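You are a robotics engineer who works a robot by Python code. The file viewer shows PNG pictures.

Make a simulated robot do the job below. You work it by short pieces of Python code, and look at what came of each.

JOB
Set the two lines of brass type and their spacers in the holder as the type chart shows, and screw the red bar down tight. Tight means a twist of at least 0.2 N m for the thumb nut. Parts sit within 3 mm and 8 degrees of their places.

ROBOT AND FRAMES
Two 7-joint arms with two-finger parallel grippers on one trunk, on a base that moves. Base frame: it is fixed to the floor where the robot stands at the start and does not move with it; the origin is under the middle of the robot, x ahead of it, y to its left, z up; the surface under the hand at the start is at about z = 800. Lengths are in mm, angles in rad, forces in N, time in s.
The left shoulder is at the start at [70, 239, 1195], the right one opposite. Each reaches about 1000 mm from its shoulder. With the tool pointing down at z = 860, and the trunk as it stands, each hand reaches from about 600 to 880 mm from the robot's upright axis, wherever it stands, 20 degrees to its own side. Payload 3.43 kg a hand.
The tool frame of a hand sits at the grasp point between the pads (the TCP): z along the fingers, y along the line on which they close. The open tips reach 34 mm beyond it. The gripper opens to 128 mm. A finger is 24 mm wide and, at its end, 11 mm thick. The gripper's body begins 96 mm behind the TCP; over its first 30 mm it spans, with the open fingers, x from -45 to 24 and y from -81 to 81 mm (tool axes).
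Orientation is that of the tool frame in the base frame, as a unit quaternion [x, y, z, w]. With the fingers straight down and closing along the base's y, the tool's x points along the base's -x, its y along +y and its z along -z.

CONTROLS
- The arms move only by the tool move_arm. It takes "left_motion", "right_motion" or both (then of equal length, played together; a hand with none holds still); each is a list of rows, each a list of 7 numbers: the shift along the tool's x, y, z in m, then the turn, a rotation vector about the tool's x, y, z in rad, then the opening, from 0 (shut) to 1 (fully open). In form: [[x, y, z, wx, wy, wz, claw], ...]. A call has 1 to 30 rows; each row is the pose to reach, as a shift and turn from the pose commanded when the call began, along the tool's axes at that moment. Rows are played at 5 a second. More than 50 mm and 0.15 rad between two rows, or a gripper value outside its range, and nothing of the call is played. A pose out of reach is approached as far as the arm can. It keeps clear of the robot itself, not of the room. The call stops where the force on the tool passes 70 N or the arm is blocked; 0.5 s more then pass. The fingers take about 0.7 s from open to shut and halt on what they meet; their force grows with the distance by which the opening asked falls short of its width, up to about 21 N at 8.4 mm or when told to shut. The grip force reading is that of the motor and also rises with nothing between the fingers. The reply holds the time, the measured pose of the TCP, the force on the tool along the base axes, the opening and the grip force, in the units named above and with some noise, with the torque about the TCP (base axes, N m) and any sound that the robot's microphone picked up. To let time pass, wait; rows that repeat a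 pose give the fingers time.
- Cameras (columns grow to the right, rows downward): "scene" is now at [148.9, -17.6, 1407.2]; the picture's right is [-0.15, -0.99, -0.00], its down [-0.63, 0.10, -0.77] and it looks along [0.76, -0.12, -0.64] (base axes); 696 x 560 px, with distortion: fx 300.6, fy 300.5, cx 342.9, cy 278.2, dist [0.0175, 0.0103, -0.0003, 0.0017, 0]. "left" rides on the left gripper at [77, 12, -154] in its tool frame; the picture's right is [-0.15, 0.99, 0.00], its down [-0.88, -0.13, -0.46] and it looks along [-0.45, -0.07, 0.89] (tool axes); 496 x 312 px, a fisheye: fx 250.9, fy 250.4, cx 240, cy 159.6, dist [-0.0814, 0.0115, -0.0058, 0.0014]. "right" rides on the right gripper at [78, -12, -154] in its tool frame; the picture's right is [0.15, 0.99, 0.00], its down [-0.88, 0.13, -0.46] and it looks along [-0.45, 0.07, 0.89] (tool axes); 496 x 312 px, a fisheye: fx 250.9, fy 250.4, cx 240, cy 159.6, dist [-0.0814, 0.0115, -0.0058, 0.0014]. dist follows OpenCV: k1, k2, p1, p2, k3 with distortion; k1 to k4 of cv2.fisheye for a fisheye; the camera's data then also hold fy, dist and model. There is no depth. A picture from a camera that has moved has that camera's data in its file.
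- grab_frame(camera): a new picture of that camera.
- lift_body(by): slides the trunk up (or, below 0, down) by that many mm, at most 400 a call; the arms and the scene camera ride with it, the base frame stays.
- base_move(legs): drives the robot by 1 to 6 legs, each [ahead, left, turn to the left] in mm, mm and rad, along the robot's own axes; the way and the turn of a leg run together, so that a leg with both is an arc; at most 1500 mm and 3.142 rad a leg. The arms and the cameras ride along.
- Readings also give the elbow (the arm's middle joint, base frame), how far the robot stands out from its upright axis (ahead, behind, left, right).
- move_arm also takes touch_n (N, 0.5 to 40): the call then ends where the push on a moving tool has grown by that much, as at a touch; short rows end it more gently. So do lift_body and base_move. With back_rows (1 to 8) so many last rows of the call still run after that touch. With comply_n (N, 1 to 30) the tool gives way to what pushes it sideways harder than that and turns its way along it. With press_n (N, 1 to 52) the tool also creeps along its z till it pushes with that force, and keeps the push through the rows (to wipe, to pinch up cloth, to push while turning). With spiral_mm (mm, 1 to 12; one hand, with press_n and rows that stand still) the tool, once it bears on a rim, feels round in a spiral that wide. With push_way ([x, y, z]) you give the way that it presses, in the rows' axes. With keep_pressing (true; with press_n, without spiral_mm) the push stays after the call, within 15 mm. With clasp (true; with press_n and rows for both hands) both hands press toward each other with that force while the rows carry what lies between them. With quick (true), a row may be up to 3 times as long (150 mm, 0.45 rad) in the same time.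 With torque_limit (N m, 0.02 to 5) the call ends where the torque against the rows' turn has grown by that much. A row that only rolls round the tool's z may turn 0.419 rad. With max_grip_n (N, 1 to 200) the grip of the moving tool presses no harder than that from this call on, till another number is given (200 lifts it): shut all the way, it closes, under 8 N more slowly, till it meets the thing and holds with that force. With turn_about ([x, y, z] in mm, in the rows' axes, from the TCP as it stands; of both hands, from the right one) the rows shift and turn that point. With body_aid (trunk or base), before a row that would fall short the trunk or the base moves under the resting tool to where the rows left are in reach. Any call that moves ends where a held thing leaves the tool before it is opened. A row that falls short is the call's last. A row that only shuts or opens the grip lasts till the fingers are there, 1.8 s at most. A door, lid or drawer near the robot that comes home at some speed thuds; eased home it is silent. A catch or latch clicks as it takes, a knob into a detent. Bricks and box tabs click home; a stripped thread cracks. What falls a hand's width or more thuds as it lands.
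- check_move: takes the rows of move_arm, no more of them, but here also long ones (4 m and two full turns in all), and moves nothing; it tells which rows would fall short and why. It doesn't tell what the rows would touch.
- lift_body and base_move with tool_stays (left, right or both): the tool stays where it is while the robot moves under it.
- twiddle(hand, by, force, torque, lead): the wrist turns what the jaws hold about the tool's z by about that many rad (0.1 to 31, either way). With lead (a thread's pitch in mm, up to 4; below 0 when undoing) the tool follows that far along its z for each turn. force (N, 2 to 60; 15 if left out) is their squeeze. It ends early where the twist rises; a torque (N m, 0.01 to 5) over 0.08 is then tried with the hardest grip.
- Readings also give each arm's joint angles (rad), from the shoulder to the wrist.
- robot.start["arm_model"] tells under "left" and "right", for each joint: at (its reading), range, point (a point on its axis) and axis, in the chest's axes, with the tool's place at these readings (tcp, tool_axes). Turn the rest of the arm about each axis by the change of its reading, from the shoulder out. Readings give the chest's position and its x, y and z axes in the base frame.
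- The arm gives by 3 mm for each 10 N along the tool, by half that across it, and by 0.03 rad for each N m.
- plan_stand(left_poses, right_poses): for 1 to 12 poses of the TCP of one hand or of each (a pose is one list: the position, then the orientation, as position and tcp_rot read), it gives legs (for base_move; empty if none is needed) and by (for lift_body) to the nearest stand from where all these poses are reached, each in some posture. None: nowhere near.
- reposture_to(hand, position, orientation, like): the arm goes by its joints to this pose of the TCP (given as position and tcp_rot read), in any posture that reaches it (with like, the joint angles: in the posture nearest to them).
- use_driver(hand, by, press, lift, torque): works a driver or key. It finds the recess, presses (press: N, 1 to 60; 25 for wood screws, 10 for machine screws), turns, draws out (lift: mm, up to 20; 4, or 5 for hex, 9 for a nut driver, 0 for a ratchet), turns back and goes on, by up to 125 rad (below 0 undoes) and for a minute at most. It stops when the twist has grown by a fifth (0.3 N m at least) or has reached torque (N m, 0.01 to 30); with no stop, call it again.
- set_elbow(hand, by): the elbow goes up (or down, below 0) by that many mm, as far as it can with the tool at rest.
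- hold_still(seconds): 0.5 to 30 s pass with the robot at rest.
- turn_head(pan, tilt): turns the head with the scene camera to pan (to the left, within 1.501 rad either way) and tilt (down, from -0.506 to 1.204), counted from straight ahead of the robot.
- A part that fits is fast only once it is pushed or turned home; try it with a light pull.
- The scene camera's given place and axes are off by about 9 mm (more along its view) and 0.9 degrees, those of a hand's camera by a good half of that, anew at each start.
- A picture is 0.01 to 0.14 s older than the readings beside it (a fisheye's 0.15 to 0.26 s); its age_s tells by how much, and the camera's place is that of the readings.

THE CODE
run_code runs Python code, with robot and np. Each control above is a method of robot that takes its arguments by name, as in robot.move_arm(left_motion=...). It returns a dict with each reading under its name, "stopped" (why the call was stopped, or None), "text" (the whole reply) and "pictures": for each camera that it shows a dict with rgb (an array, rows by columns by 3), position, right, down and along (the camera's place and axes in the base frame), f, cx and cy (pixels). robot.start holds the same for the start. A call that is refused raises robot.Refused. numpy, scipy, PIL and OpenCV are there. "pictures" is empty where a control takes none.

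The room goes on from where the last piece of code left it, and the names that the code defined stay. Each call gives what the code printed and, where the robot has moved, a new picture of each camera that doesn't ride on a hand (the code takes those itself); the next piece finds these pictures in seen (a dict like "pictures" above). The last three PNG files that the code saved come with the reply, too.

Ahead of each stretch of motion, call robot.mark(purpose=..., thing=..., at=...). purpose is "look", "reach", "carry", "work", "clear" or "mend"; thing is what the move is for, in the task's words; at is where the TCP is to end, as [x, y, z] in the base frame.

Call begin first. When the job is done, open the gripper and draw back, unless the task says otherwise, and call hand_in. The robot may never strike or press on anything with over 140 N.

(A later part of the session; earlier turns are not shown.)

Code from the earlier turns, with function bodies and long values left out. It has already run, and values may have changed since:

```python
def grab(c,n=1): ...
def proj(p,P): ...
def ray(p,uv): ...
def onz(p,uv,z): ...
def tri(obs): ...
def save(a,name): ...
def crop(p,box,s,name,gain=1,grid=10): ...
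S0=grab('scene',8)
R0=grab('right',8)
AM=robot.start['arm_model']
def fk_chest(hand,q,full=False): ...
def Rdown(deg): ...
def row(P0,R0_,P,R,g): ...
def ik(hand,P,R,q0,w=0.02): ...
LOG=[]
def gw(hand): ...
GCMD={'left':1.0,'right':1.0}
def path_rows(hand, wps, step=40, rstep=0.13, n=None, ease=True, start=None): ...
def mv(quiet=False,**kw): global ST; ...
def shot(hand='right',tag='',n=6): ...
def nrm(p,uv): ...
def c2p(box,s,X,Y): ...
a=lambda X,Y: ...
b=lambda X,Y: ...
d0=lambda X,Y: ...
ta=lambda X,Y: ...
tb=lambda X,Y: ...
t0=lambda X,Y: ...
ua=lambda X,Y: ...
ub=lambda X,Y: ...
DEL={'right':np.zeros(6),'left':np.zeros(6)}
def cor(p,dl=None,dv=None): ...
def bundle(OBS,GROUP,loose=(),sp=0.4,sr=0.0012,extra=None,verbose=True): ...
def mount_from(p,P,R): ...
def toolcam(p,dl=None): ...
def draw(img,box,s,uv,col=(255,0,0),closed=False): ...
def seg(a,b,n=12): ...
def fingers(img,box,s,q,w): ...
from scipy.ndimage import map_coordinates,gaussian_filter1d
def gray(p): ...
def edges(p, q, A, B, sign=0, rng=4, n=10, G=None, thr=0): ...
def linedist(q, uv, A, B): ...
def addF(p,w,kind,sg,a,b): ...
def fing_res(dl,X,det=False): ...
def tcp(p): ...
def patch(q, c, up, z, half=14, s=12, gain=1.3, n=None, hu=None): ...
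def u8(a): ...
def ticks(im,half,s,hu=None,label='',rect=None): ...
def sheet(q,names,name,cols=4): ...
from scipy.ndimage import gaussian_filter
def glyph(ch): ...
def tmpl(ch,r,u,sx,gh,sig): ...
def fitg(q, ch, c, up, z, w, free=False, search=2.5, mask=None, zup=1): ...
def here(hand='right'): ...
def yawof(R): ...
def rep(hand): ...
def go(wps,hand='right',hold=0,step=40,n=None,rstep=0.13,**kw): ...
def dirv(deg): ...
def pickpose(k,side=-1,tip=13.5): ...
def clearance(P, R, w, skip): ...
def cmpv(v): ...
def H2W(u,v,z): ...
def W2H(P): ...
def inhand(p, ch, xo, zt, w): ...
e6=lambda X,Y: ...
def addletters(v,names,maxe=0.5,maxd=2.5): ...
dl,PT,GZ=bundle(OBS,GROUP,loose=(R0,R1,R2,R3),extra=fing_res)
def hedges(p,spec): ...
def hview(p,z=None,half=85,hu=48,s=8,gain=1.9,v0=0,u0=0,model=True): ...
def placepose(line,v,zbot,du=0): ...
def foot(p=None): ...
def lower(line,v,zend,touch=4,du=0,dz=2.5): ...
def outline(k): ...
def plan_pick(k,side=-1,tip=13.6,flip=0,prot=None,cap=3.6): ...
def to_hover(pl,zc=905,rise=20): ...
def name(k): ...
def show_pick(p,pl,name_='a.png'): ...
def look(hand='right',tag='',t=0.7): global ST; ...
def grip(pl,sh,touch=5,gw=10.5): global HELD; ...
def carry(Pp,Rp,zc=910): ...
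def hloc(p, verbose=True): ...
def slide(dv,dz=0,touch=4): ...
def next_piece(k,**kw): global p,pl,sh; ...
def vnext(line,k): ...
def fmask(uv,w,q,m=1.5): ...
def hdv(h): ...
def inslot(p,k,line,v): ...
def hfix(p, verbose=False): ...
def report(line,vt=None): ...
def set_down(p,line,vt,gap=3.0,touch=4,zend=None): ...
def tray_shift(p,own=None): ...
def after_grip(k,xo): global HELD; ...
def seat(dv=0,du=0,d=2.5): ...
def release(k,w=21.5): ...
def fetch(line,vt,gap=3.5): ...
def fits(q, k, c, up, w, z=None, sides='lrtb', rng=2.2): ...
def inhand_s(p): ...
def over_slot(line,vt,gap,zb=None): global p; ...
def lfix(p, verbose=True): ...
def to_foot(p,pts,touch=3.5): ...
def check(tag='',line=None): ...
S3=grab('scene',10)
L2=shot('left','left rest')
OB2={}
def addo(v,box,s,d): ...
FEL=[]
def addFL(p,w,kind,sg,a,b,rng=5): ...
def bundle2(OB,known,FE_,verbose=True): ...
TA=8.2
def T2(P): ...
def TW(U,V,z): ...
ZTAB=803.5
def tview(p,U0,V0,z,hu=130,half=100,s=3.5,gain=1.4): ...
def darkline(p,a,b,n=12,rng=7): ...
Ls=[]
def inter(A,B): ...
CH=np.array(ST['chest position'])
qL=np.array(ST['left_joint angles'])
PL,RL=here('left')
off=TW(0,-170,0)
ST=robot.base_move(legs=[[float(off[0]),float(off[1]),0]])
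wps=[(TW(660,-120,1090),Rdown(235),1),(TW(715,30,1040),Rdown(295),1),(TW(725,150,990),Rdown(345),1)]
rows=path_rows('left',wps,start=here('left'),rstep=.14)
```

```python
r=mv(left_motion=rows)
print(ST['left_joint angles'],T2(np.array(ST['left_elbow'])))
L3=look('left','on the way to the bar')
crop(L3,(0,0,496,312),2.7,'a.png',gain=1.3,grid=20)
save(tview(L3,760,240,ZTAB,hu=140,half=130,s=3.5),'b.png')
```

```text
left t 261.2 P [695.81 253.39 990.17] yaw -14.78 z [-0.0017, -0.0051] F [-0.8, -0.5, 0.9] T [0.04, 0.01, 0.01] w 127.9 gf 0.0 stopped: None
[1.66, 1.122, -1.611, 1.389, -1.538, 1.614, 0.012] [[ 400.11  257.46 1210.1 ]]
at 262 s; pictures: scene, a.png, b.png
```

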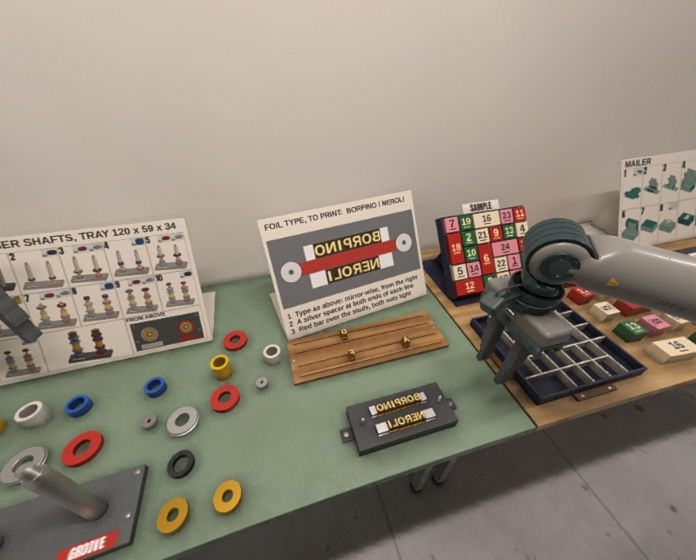

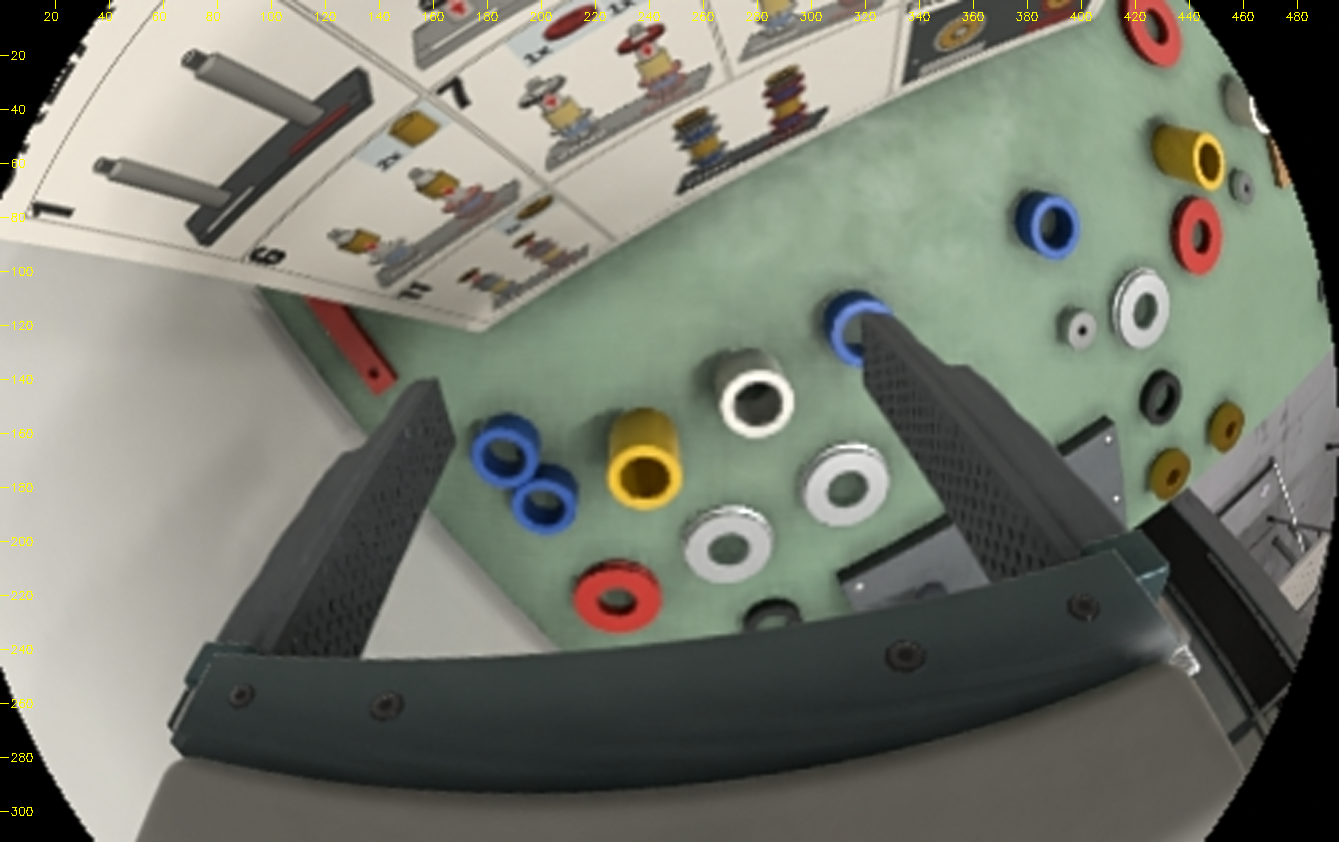

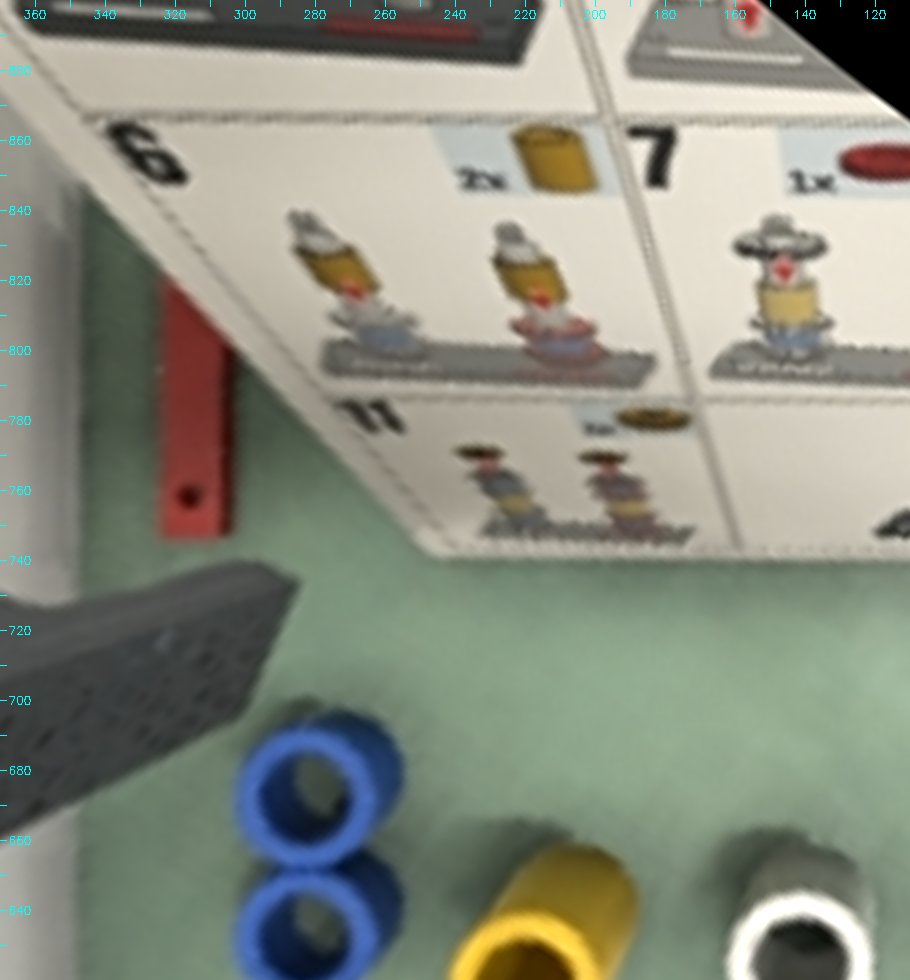

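```python
def addt(v,U0,V0,hu,half,s,z,d):
    for k,(X,Y) in d.items(): OB2.setdefault(k,[]).append((v,proj(cor(v),[TW(U0+hu-Y/s,V0+half-X/s,z)])[0]))
addt(L3,760,240,140,130,3.5,ZTAB,dict(bh=(189,496),cBL=(427,558),bl1=(304,798)))
addo(L3,(0,0),2.7,dict(bl2=(544,503),YT2=(646,478),GT=(757,402),nutB=(1082,330),nutA=(1244,188),YT=(1210,161),W1=(1144,310),g2=(1110,437),g1=(1116,498),Y2=(1171,475),Y1=(1228,428)))
dL,dS,P2,SD2=bundle2(OB2,PT,FEL);DEL['left']=dL;DEL['scene']=dS
for k in ('bh','cBL','bl1','YT2','nutA','nutB','ear'): print(k,P2[k],SD2[k],T2(P2[k]))
print('table edge',T2(onz(cor(L3),[c2p((0,0),2.7,555,648),c2p((0,0),2.7,362,432),c2p((0,0),2.7,265,300)],ZTAB)))
```

```text
left [-1.56 -0.67  3.01] [-0.24  0.12  0.54] [0.43 0.62 0.49] [0.14 0.11 0.08] scene [ 0.83 -4.93 16.27] [ 0.22 -0.22 -0.56] fingers [ 0.79  0.33 -0.72 -0.47]
left left rest [-0.18 -0.26  0.15] rms 0.22
left None [-0.36 -0.13  0.45] rms 0.27
scene None [ 0.28 -0.09 -0.09] rms 0.26
scene None [-0.14  0.06  0.05] rms 0.28
None None [ 0.5  -0.33  0.19] rms 0.11
left on the way to the bar [ 0.45 -0.92  0.43] rms 0.28
bh [706.49 416.01 807.38] [0.99 1.5  1.85] [[758.6  310.99 807.38]]
cBL [698.98 346.71 806.11] [0.96 1.24 1.76] [[741.28 243.47 806.11]]
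bl1 [631.26 366.6  817.62] [0.89 1.19 1.6 ] [[677.09 272.81 817.62]]
YT2 [602.69 292.82 844.67] [0.81 0.93 1.36] [[638.29 203.87 844.67]]
nutA [ 618.68 -197.7   811.67] [0.67 0.55 1.12] [[ 584.16 -283.92  811.67]]
nutB [567.27  11.51 812.21] [0.63 0.56 1.23] [[563.11 -69.52 812.21]]
ear [ 487.7  -362.43  806.76] [0.73 1.04 1.8 ] [[ 431.03 -428.29  806.76]]
table edge [[529.42 349.72 803.5 ]
 [733.76 348.12 803.5 ]
 [836.63 346.93 803.5 ]]
at 262 s; pictures: none, as the robot has not moved
```

```python
tq=toolcam(L3)
for X,Y in [(417,380),(400,398),(361,449),(342,454),(290,520),(215,640),(200,648)]:
    d=ray(tq,c2p((0,0),2.7,X,Y))[0];o=tq['position'];print((o+d*(12-o[0])/d[0]).round(1),end=' ')
print()
GCMD['left']=1.0
go([(TW(733,225,930),Rdown(-3),1),(TW(736,252,883),Rdown(0.2),1)],hand='left',step=25)
print(ST['left_joint angles'],T2(np.array(ST['left_elbow'])))
L4=look('left','over bar');P,R=tcp(L4);print(T2(P))
crop(L4,(0,0,496,312),2.7,'a.png',gain=1.3,grid=20)
save(tview(L4,780,290,ZTAB,hu=65,half=70,s=8,gain=1.7),'b.png')
```

```text
[ 12.  -71.1  32.4] [ 12.  -72.5  19.6] [ 12.  -73.2 -11.2] [ 12.  -78.6 -12.4] [ 12.  -80.3 -42.4] [ 12.  -79.7 -82.6] [ 12.  -82.6 -85.1] 
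left t 263.8 P [692.16 355.51 885.16] yaw 0.08 z [0.0037, 0.0041] F [0.6, 0.2, 0.0] T [0.0, 0.01, -0.01] w 127.9 gf 0.0 stopped: None
[1.461, 1.127, -1.627, 1.103, -1.548, 1.405, -0.019] [[ 393.11  259.38 1175.6 ]]
[[736.9  252.16 886.01]]
at 264 s; pictures: scene, a.png, b.png
```

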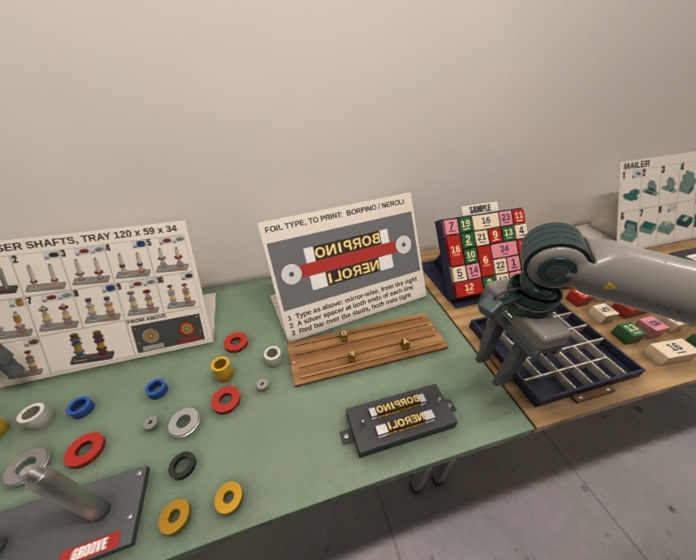

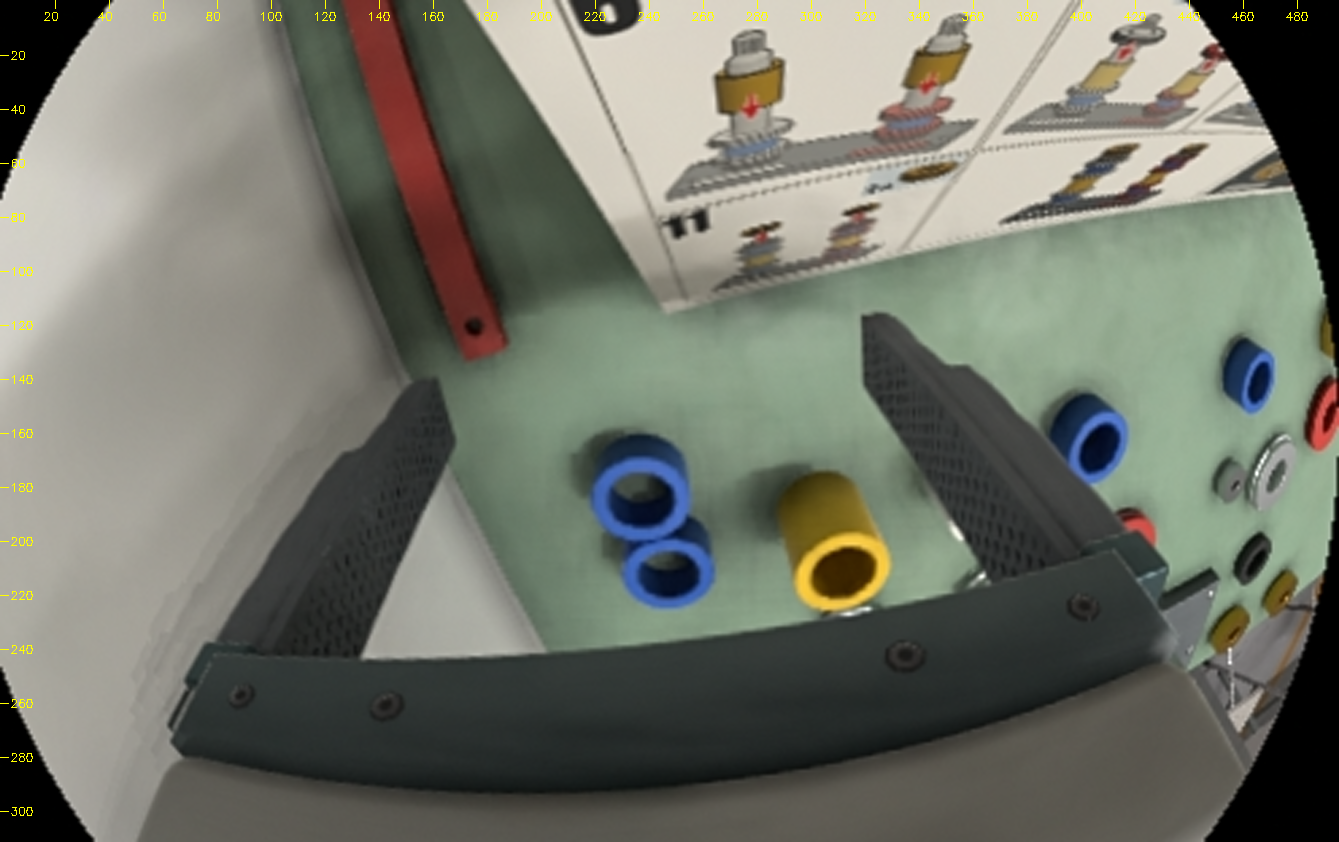

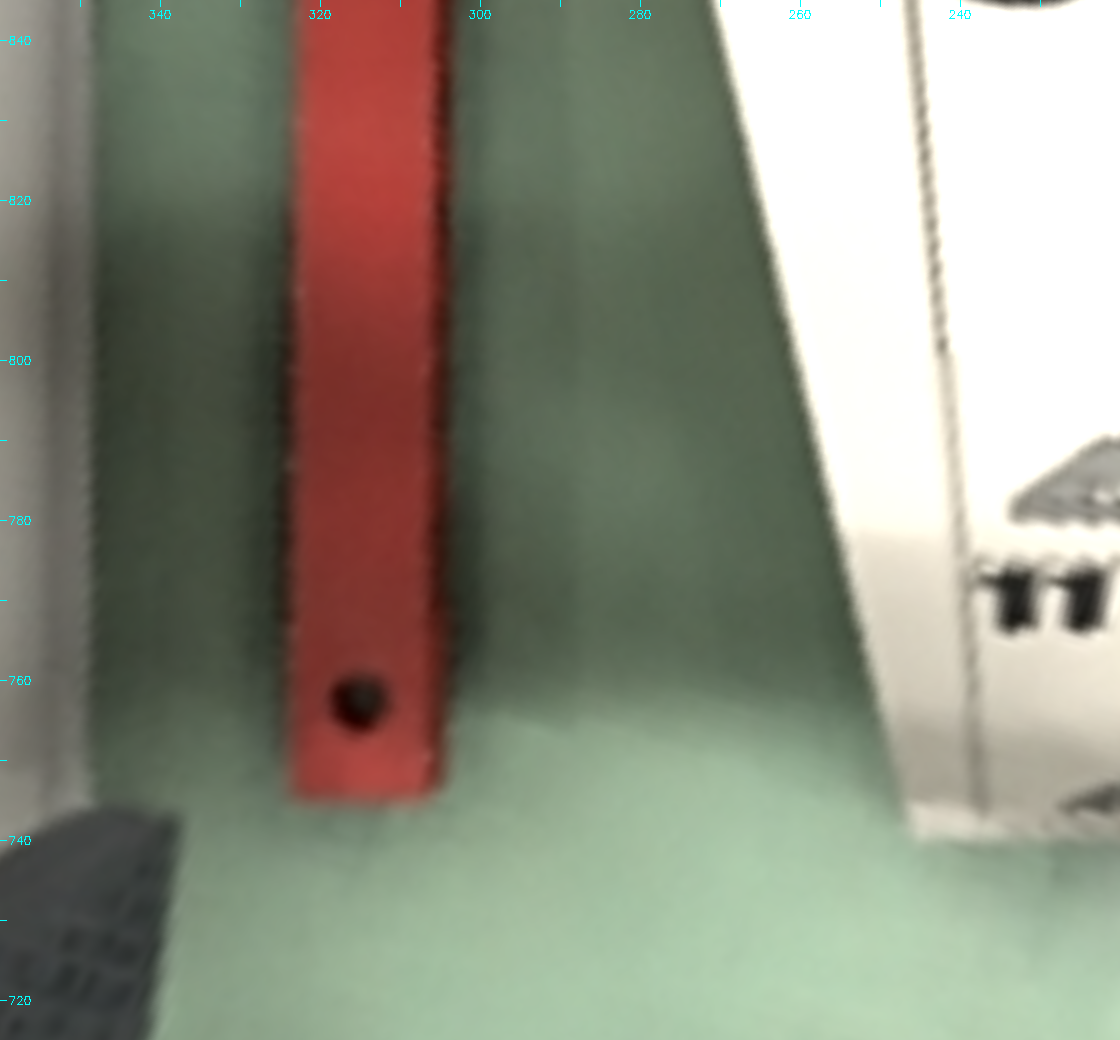

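```python
Rs=Rdown(TA-9)
def lrows(p,pts,R=None,g=None):
    P0,R0_=tcp(p) if p is not None else here('left')
    return [row(P0,R0_,P,R0_ if R is None else R,GCMD['left'] if g is None else g) for P in pts]
robot.mark(purpose='work',thing='red bar, swept away from the wall',at=TW(735,226,839).tolist())
mv(left_motion=lrows(L4,[TW(735.5,257,878),TW(735,260.5,868),TW(735,261,858),TW(735,261,850)],Rs),touch_n=4)
L5=look('left','over gap');P,R=tcp(L5);print(T2(P),np.round(R[:,2],4),ST['left_wrist_force'],T2(np.array(ST['left_elbow'])))
def lfing(P,R,w):
    for sg,nm in ((-1,'wall side'),(1,'chart side')):
        print(nm,'tip inner corners',T2(np.array([P+R@[x,sg*(w/2+.47),34] for x in (12,-12)])).round(1).tolist(),'root outer',T2(np.array([P+R@[x,sg*(w/2+18),-90] for x in (12,-12)])).round(1).tolist())
    print('body',T2(np.array([P+R@[x,y,-98] for x in (24,-24) for y in (-62.5,62.5)])).round(1).tolist())
lfing(P,R,128)
save(tview(L5,770,290,ZTAB+5.5,hu=55,half=70,s=8,gain=1.7),'b.png')
```

```text
left t 266.5 P [687.19 364.79 848.57] yaw -0.77 z [-0.0011, -0.0016] F [-0.7, 0.7, -0.2] T [-0.02, 0.02, 0.0] w 127.9 gf 0.1 stopped: None
[[732.1  262.89 848.47]] [-0. -0. -1.] [-0.2, 0.4, -0.6] [[ 398.85  253.61 1162.2 ]]
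wall side tip inner corners [[754.0, 324.7, 814.4], [730.3, 328.4, 814.4]] root outer [[756.9, 342.1, 938.4], [733.2, 345.8, 938.4]]
chart side tip inner corners [[733.8, 197.3, 814.5], [710.1, 201.1, 814.6]] root outer [[731.2, 180.1, 938.5], [707.5, 183.9, 938.6]]
body [[765.7, 321.0, 946.4], [746.1, 197.5, 946.5], [718.3, 328.5, 946.4], [698.7, 205.0, 946.6]]
at 267 s; pictures: scene, b.png
```

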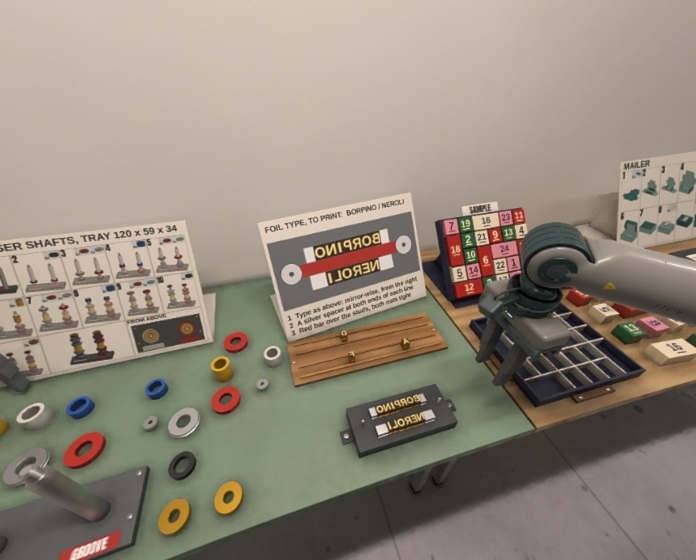

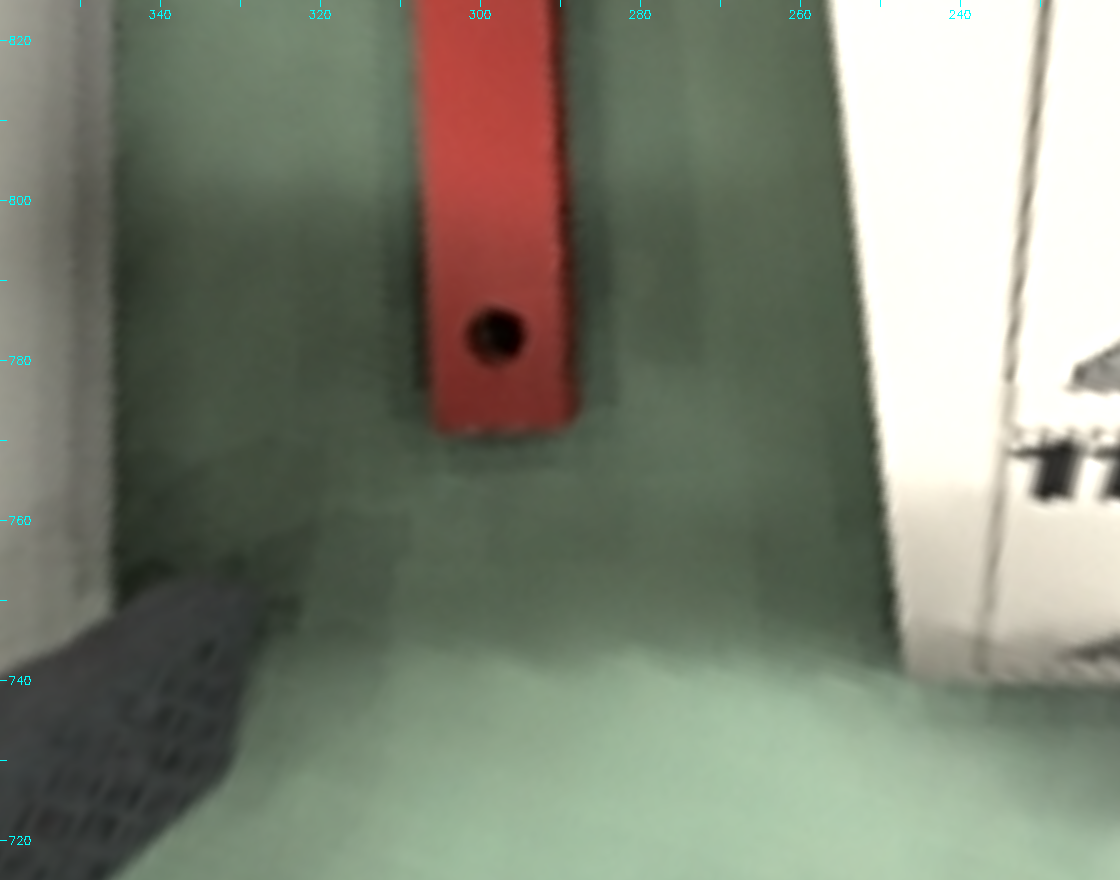

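```python
print(LOG[-1]['text']);print(ST['text'])
L5b=shot('left','over gap again');print(np.abs(L5b['rgb']-L5['rgb']).mean())
crop(L5b,(0,0,496,312),2.7,'a.png',gain=1.4,grid=20)
save(np.hstack([tview(v,740,250,ZTAB,hu=130,half=110,s=3,gain=1.5) for v in (L4,L5b)]),'b.png')
```

```text
clock: 266.5
left_position: [687.3, 363.0, 847.4]
left_tcp_rot: [1.0, -0.007, -0.001, 0.001]
left_wrist_force: [-0.7, 0.7, -0.2]
left_torque: [-0.02, 0.02, 0.0]
left_grip_width: 127.9
left_finger_force: 0.1
left_joint angles: [1.393, 1.112, -1.625, 1.047, -1.531, 1.342, -0.08]
left_elbow: [358.6, 307.9, 1162.2]
right_position: [529.4, -644.4, 937.0]
right_tcp_rot: [0.657, 0.754, -0.003, 0.0]
right_wrist_force: [-0.1, 1.4, -0.2]
right_torque: [0.0, -0.01, 0.01]
right_grip_width: 40.1
right_finger_force: 0.0
right_joint angles: [1.187, 1.157, -1.183, 2.251, -1.67, 1.693, -0.651]
right_elbow: [332.3, -921.5, 1136.9]
left joints allow a turn about the tool's z of: [2.793, -2.967]
trunk travel left (down, up): [-681.0, 259.0]
robot x, y, heading: [74.3, -304.0, -0.002]
stands out: [715.0, 299.0, 746.0, 696.0]
chest position: [78.3, -299.6, 1201.9]
chest axes: [[1.0, -0.0003, -0.0034], [0.0003, 1.0, -0.0006], [0.0034, 0.0006, 1.0]]
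head pan, tilt: [-0.154, 0.689]
clock: 267.2
left_position: [687.3, 362.8, 847.3]
left_tcp_rot: [1.0, -0.007, -0.001, 0.0]
left_wrist_force: [-0.2, 0.4, -0.6]
left_mean force: [0.2, -0.05, -0.04]
left_torque: [0.0, -0.03, -0.01]
left_grip_width: 127.9
left_finger_force: 0.0
left_joint angles: [1.393, 1.112, -1.625, 1.047, -1.531, 1.342, -0.08]
left_elbow: [358.6, 307.9, 1162.2]
right_position: [529.4, -644.5, 937.0]
right_tcp_rot: [0.657, 0.754, -0.003, 0.0]
right_wrist_force: [0.0, 0.3, -0.3]
right_mean force: [-0.08, 0.43, -0.22]
right_torque: [-0.02, -0.01, 0.02]
right_grip_width: 40.1
right_finger_force: 0.0
right_joint angles: [1.187, 1.157, -1.183, 2.251, -1.67, 1.693, -0.651]
right_elbow: [332.3, -921.5, 1136.9]
trunk travel left (down, up): [-681.0, 259.0]
robot x, y, heading: [74.3, -304.0, -0.002]
stands out: [715.0, 299.0, 746.0, 697.0]
chest position: [78.3, -299.7, 1201.8]
chest axes: [[1.0, -0.0003, -0.0034], [0.0003, 1.0, -0.0006], [0.0034, 0.0006, 1.0]]
head pan, tilt: [-0.154, 0.689]
3.191621
at 267 s; pictures: a.png, b.png
```

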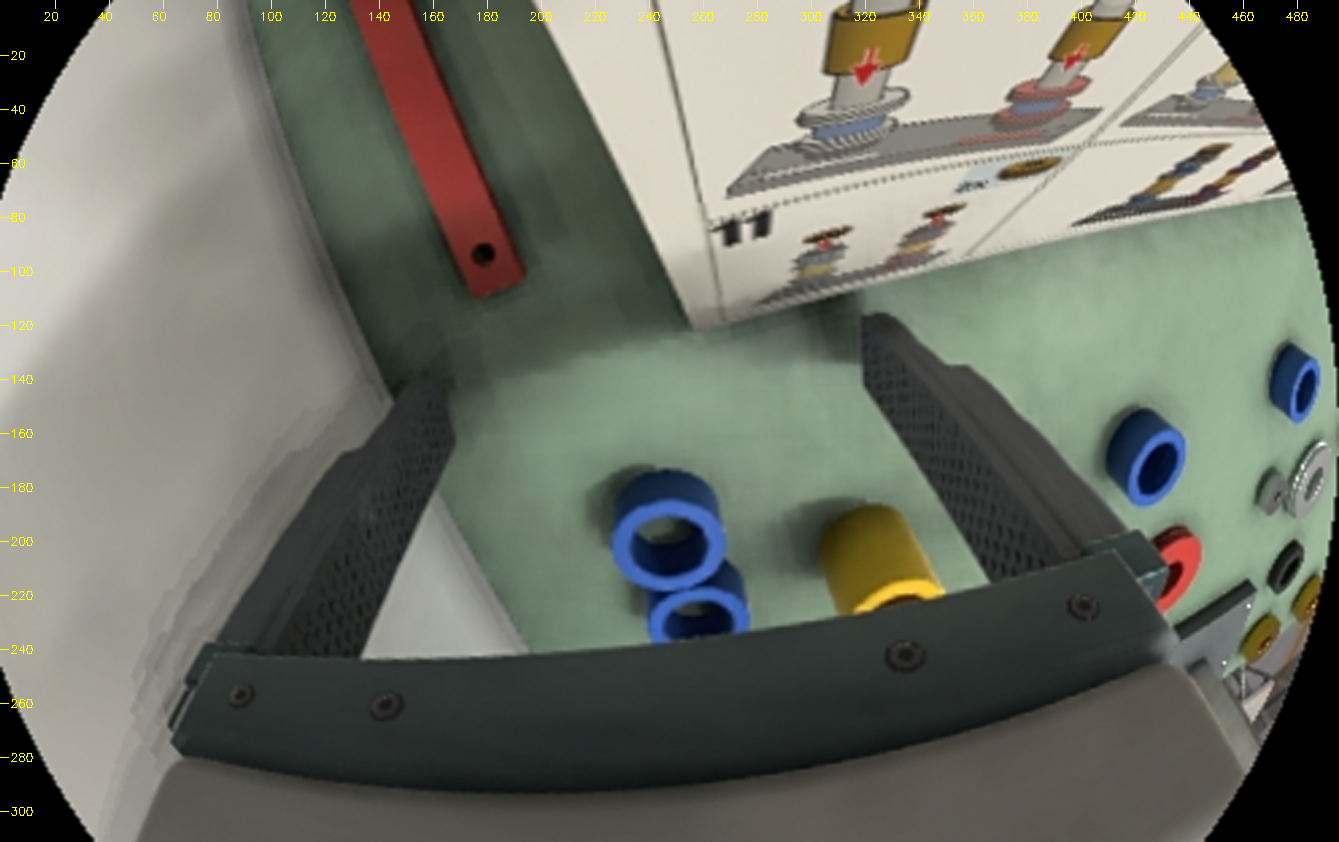

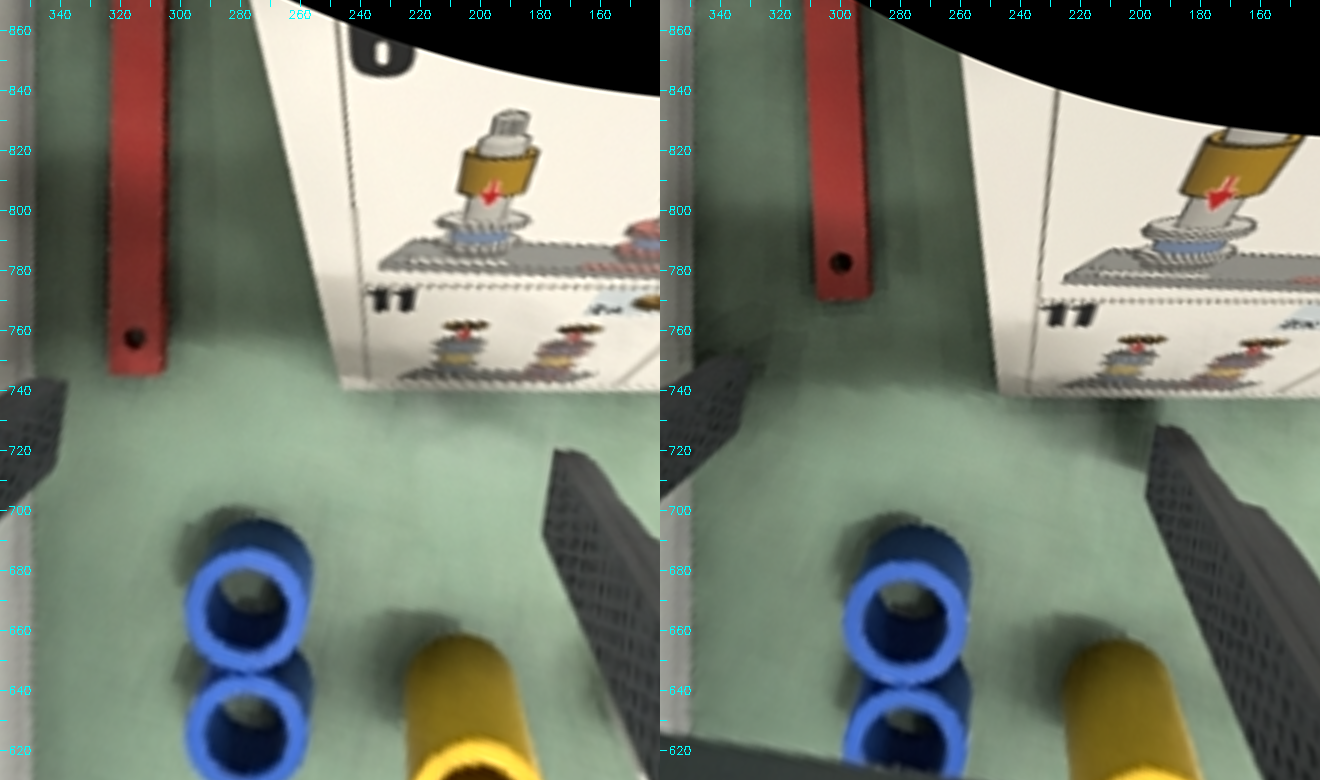

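```python
import inspect
pl=grab('left',4); ps=grab('scene',3)
from PIL import Image
Image.fromarray(u8(pl['rgb'])).resize((992,624),Image.LANCZOS).save('l.png')
Image.fromarray(u8(ps['rgb'])).resize((1392,1120),Image.LANCZOS).save('s.png')
print(pl.keys())
```

```text
dict_keys(['position', 'right', 'down', 'along', 'f', 'cx', 'cy', 'fy', 'dist', 'model', 'age_s', 'rgb', 'r'])
at 267 s; pictures: l.png, s.png
```

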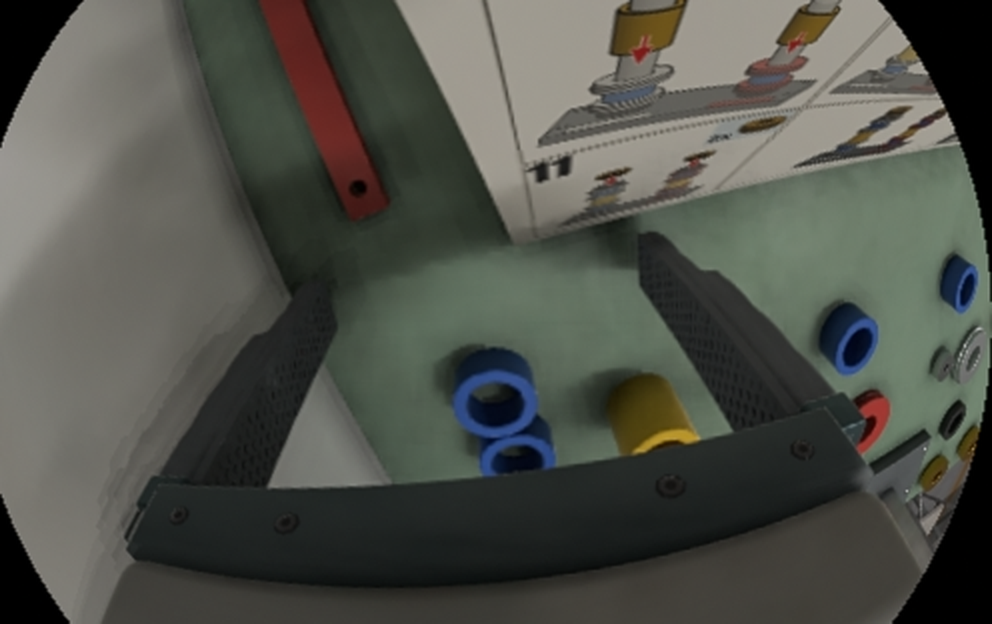

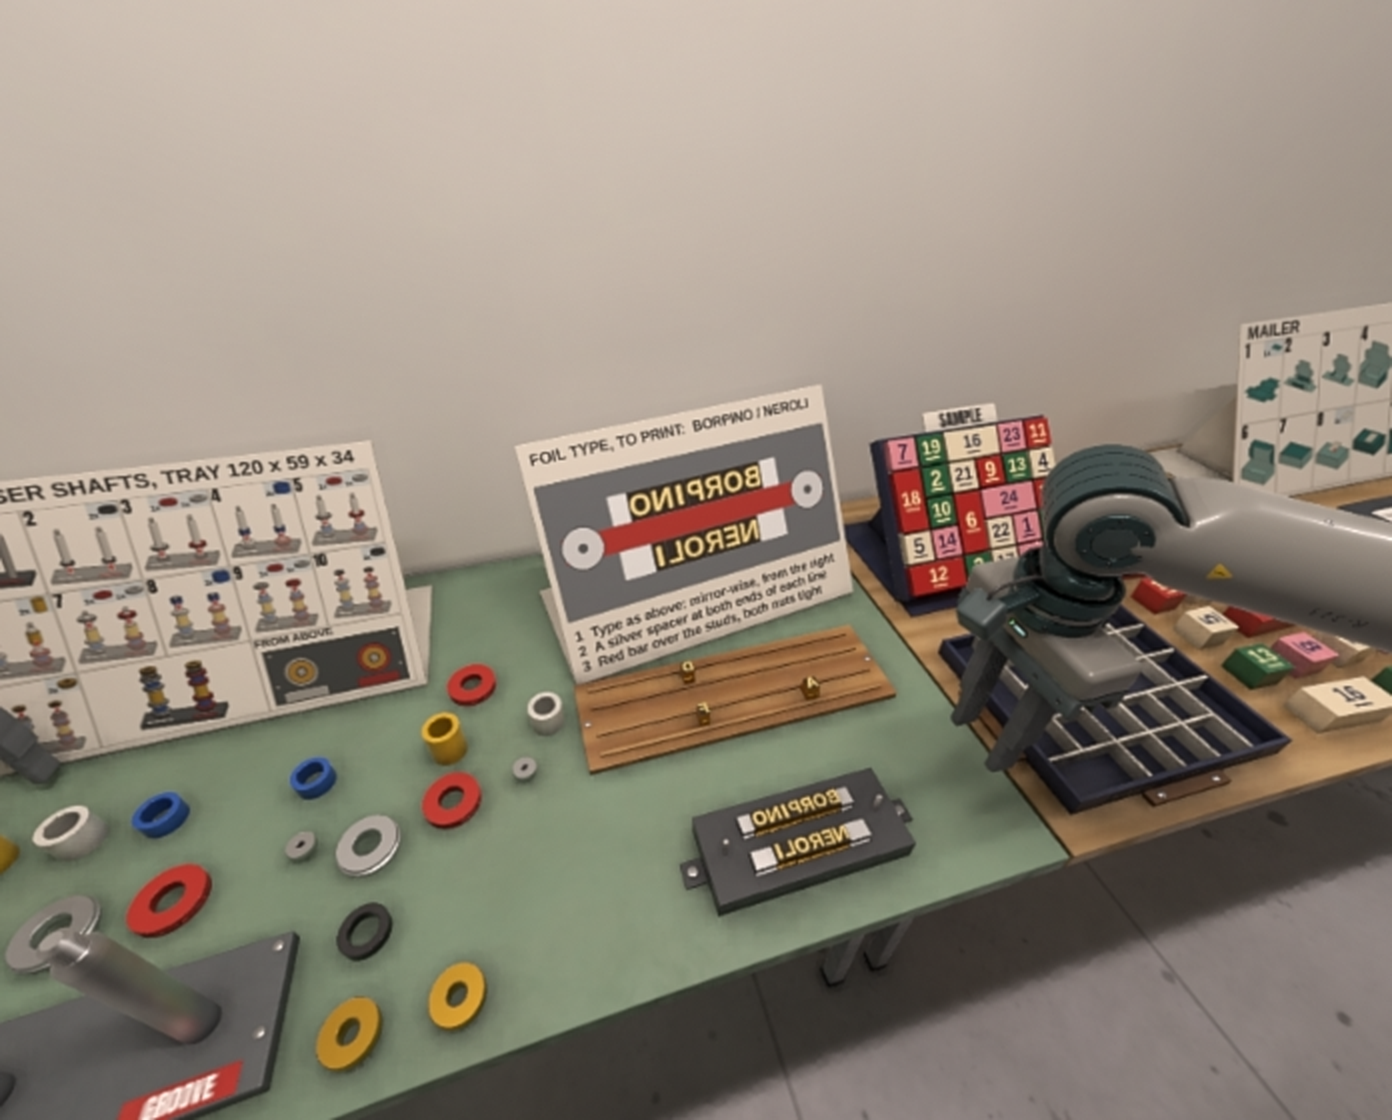

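```python
L6=shot('left','L6',n=8)
im=tview(L6,800,270,809,hu=130,half=100,s=4.5,gain=1.9);save(im,'a.png')
im=tview(L4,800,270,809,hu=130,half=100,s=4.5,gain=1.9);save(im,'b.png')
P,R=tcp(L6);print(T2(P),yawof(R));lfing(P,R,128)
print(ST['text'])
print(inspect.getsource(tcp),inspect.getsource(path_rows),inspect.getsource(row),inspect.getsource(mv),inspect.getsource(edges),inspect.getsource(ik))
```

```text
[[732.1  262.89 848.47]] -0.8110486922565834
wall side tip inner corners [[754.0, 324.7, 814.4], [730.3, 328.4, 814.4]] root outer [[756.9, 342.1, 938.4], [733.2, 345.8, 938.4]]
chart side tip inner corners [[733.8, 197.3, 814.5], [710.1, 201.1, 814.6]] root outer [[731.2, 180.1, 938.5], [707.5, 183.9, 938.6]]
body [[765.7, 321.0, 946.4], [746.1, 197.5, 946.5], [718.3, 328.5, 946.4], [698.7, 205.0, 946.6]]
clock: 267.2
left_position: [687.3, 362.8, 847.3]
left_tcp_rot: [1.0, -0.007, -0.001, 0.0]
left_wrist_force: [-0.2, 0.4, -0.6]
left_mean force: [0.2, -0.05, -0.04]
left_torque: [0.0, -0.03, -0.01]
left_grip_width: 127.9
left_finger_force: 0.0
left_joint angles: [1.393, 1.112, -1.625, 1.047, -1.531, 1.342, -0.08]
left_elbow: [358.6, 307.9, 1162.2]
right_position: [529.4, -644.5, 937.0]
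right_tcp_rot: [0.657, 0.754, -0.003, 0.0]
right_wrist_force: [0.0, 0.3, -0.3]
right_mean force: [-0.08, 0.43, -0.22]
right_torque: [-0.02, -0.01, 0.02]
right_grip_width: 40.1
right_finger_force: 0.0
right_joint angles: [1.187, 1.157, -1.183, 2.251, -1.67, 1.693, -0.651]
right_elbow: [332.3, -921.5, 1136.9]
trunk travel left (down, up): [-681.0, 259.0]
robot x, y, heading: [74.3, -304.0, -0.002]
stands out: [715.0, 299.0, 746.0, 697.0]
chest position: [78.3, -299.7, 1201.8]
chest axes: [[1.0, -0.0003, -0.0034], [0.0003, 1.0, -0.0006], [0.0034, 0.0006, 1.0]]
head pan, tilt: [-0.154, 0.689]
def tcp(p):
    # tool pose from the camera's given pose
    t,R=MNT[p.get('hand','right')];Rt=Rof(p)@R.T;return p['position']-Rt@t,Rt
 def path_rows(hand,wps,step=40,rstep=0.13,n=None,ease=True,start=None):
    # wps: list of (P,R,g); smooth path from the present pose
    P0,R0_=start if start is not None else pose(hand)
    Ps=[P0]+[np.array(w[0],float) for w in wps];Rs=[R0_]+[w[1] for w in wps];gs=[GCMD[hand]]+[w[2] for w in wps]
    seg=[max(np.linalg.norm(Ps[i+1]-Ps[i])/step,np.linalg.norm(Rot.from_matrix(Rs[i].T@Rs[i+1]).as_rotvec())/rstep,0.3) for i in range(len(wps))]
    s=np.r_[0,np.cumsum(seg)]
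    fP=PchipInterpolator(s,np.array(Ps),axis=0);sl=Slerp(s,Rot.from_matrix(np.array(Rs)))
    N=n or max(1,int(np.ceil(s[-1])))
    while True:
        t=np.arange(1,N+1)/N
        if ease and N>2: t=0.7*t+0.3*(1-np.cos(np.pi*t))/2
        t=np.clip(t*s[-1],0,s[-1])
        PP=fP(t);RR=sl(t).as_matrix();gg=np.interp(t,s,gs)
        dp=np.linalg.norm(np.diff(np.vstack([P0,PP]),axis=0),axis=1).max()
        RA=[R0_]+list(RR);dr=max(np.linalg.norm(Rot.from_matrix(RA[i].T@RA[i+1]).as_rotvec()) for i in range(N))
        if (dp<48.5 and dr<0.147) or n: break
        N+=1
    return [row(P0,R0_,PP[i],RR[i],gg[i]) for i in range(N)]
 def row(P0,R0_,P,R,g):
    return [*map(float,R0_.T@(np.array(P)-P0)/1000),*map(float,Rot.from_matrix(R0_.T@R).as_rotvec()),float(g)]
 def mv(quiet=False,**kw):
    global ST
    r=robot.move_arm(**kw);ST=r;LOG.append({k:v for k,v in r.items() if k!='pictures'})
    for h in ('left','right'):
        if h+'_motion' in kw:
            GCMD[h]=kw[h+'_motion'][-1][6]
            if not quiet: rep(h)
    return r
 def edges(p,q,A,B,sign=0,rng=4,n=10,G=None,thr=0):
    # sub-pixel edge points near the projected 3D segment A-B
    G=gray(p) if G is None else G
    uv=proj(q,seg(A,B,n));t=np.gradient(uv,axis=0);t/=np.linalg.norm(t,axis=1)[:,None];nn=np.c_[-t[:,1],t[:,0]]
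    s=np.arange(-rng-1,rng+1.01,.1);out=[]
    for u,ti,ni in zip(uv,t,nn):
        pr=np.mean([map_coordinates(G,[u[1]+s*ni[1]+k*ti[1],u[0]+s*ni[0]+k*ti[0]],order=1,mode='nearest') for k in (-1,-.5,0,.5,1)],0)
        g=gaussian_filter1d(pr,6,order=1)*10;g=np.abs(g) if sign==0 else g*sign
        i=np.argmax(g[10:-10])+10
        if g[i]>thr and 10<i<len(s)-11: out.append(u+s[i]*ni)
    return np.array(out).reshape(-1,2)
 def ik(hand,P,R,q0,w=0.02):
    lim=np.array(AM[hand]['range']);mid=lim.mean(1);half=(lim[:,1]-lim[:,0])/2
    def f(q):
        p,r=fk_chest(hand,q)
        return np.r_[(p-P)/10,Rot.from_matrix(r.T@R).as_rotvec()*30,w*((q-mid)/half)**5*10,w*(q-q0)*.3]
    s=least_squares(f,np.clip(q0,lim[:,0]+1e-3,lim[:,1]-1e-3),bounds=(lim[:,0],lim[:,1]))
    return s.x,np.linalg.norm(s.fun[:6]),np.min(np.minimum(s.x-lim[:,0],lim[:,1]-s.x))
at 267 s; pictures: a.png, b.png
```

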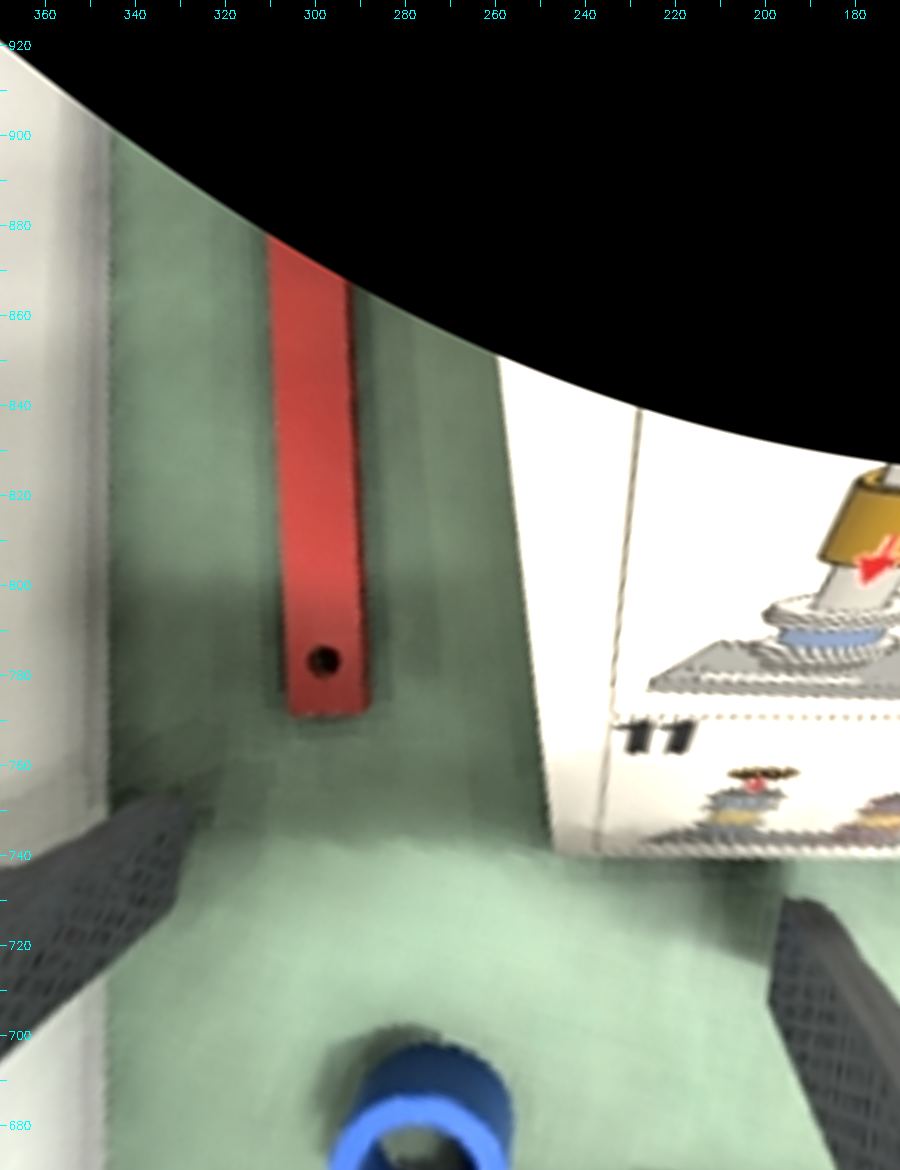

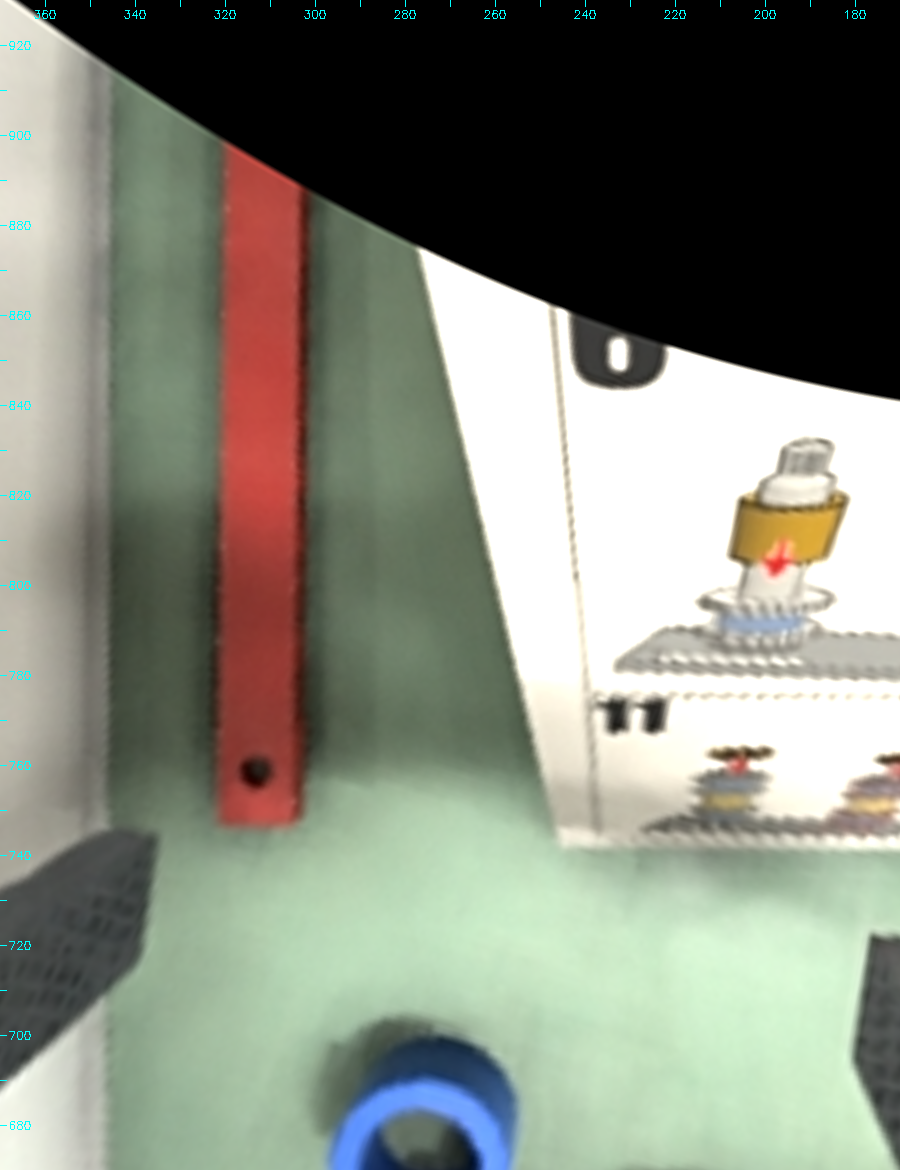

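```python
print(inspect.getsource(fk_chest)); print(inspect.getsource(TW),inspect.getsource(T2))
print({k:np.round(v,2).tolist() for k,v in AM['left'].items()})
for l in LOG[-8:]:
    print(l.get('clock'),T2(np.array(l['left_position'])).round(0),T2(np.array(l['left_elbow'])).round(0),l['left_elbow'][2],l['left_joint angles'] if 'left_joint angles' in l else [k for k in l])
```

```text
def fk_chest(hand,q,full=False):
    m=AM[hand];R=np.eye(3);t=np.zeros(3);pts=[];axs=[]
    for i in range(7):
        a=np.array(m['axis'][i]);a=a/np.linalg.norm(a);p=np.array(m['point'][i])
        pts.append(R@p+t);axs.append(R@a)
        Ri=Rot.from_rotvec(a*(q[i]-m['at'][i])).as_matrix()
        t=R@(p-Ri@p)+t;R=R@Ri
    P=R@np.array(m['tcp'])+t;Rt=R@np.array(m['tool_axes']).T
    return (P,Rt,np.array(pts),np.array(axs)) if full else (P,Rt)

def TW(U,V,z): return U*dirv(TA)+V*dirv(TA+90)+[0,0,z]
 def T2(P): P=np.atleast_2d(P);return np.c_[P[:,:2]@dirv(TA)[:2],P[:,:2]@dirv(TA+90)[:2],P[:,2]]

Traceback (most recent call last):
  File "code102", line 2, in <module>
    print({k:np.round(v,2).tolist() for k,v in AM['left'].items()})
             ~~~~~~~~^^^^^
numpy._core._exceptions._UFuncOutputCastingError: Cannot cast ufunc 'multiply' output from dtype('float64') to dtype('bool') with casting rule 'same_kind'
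at 267 s; pictures: none, as the robot has not moved
```

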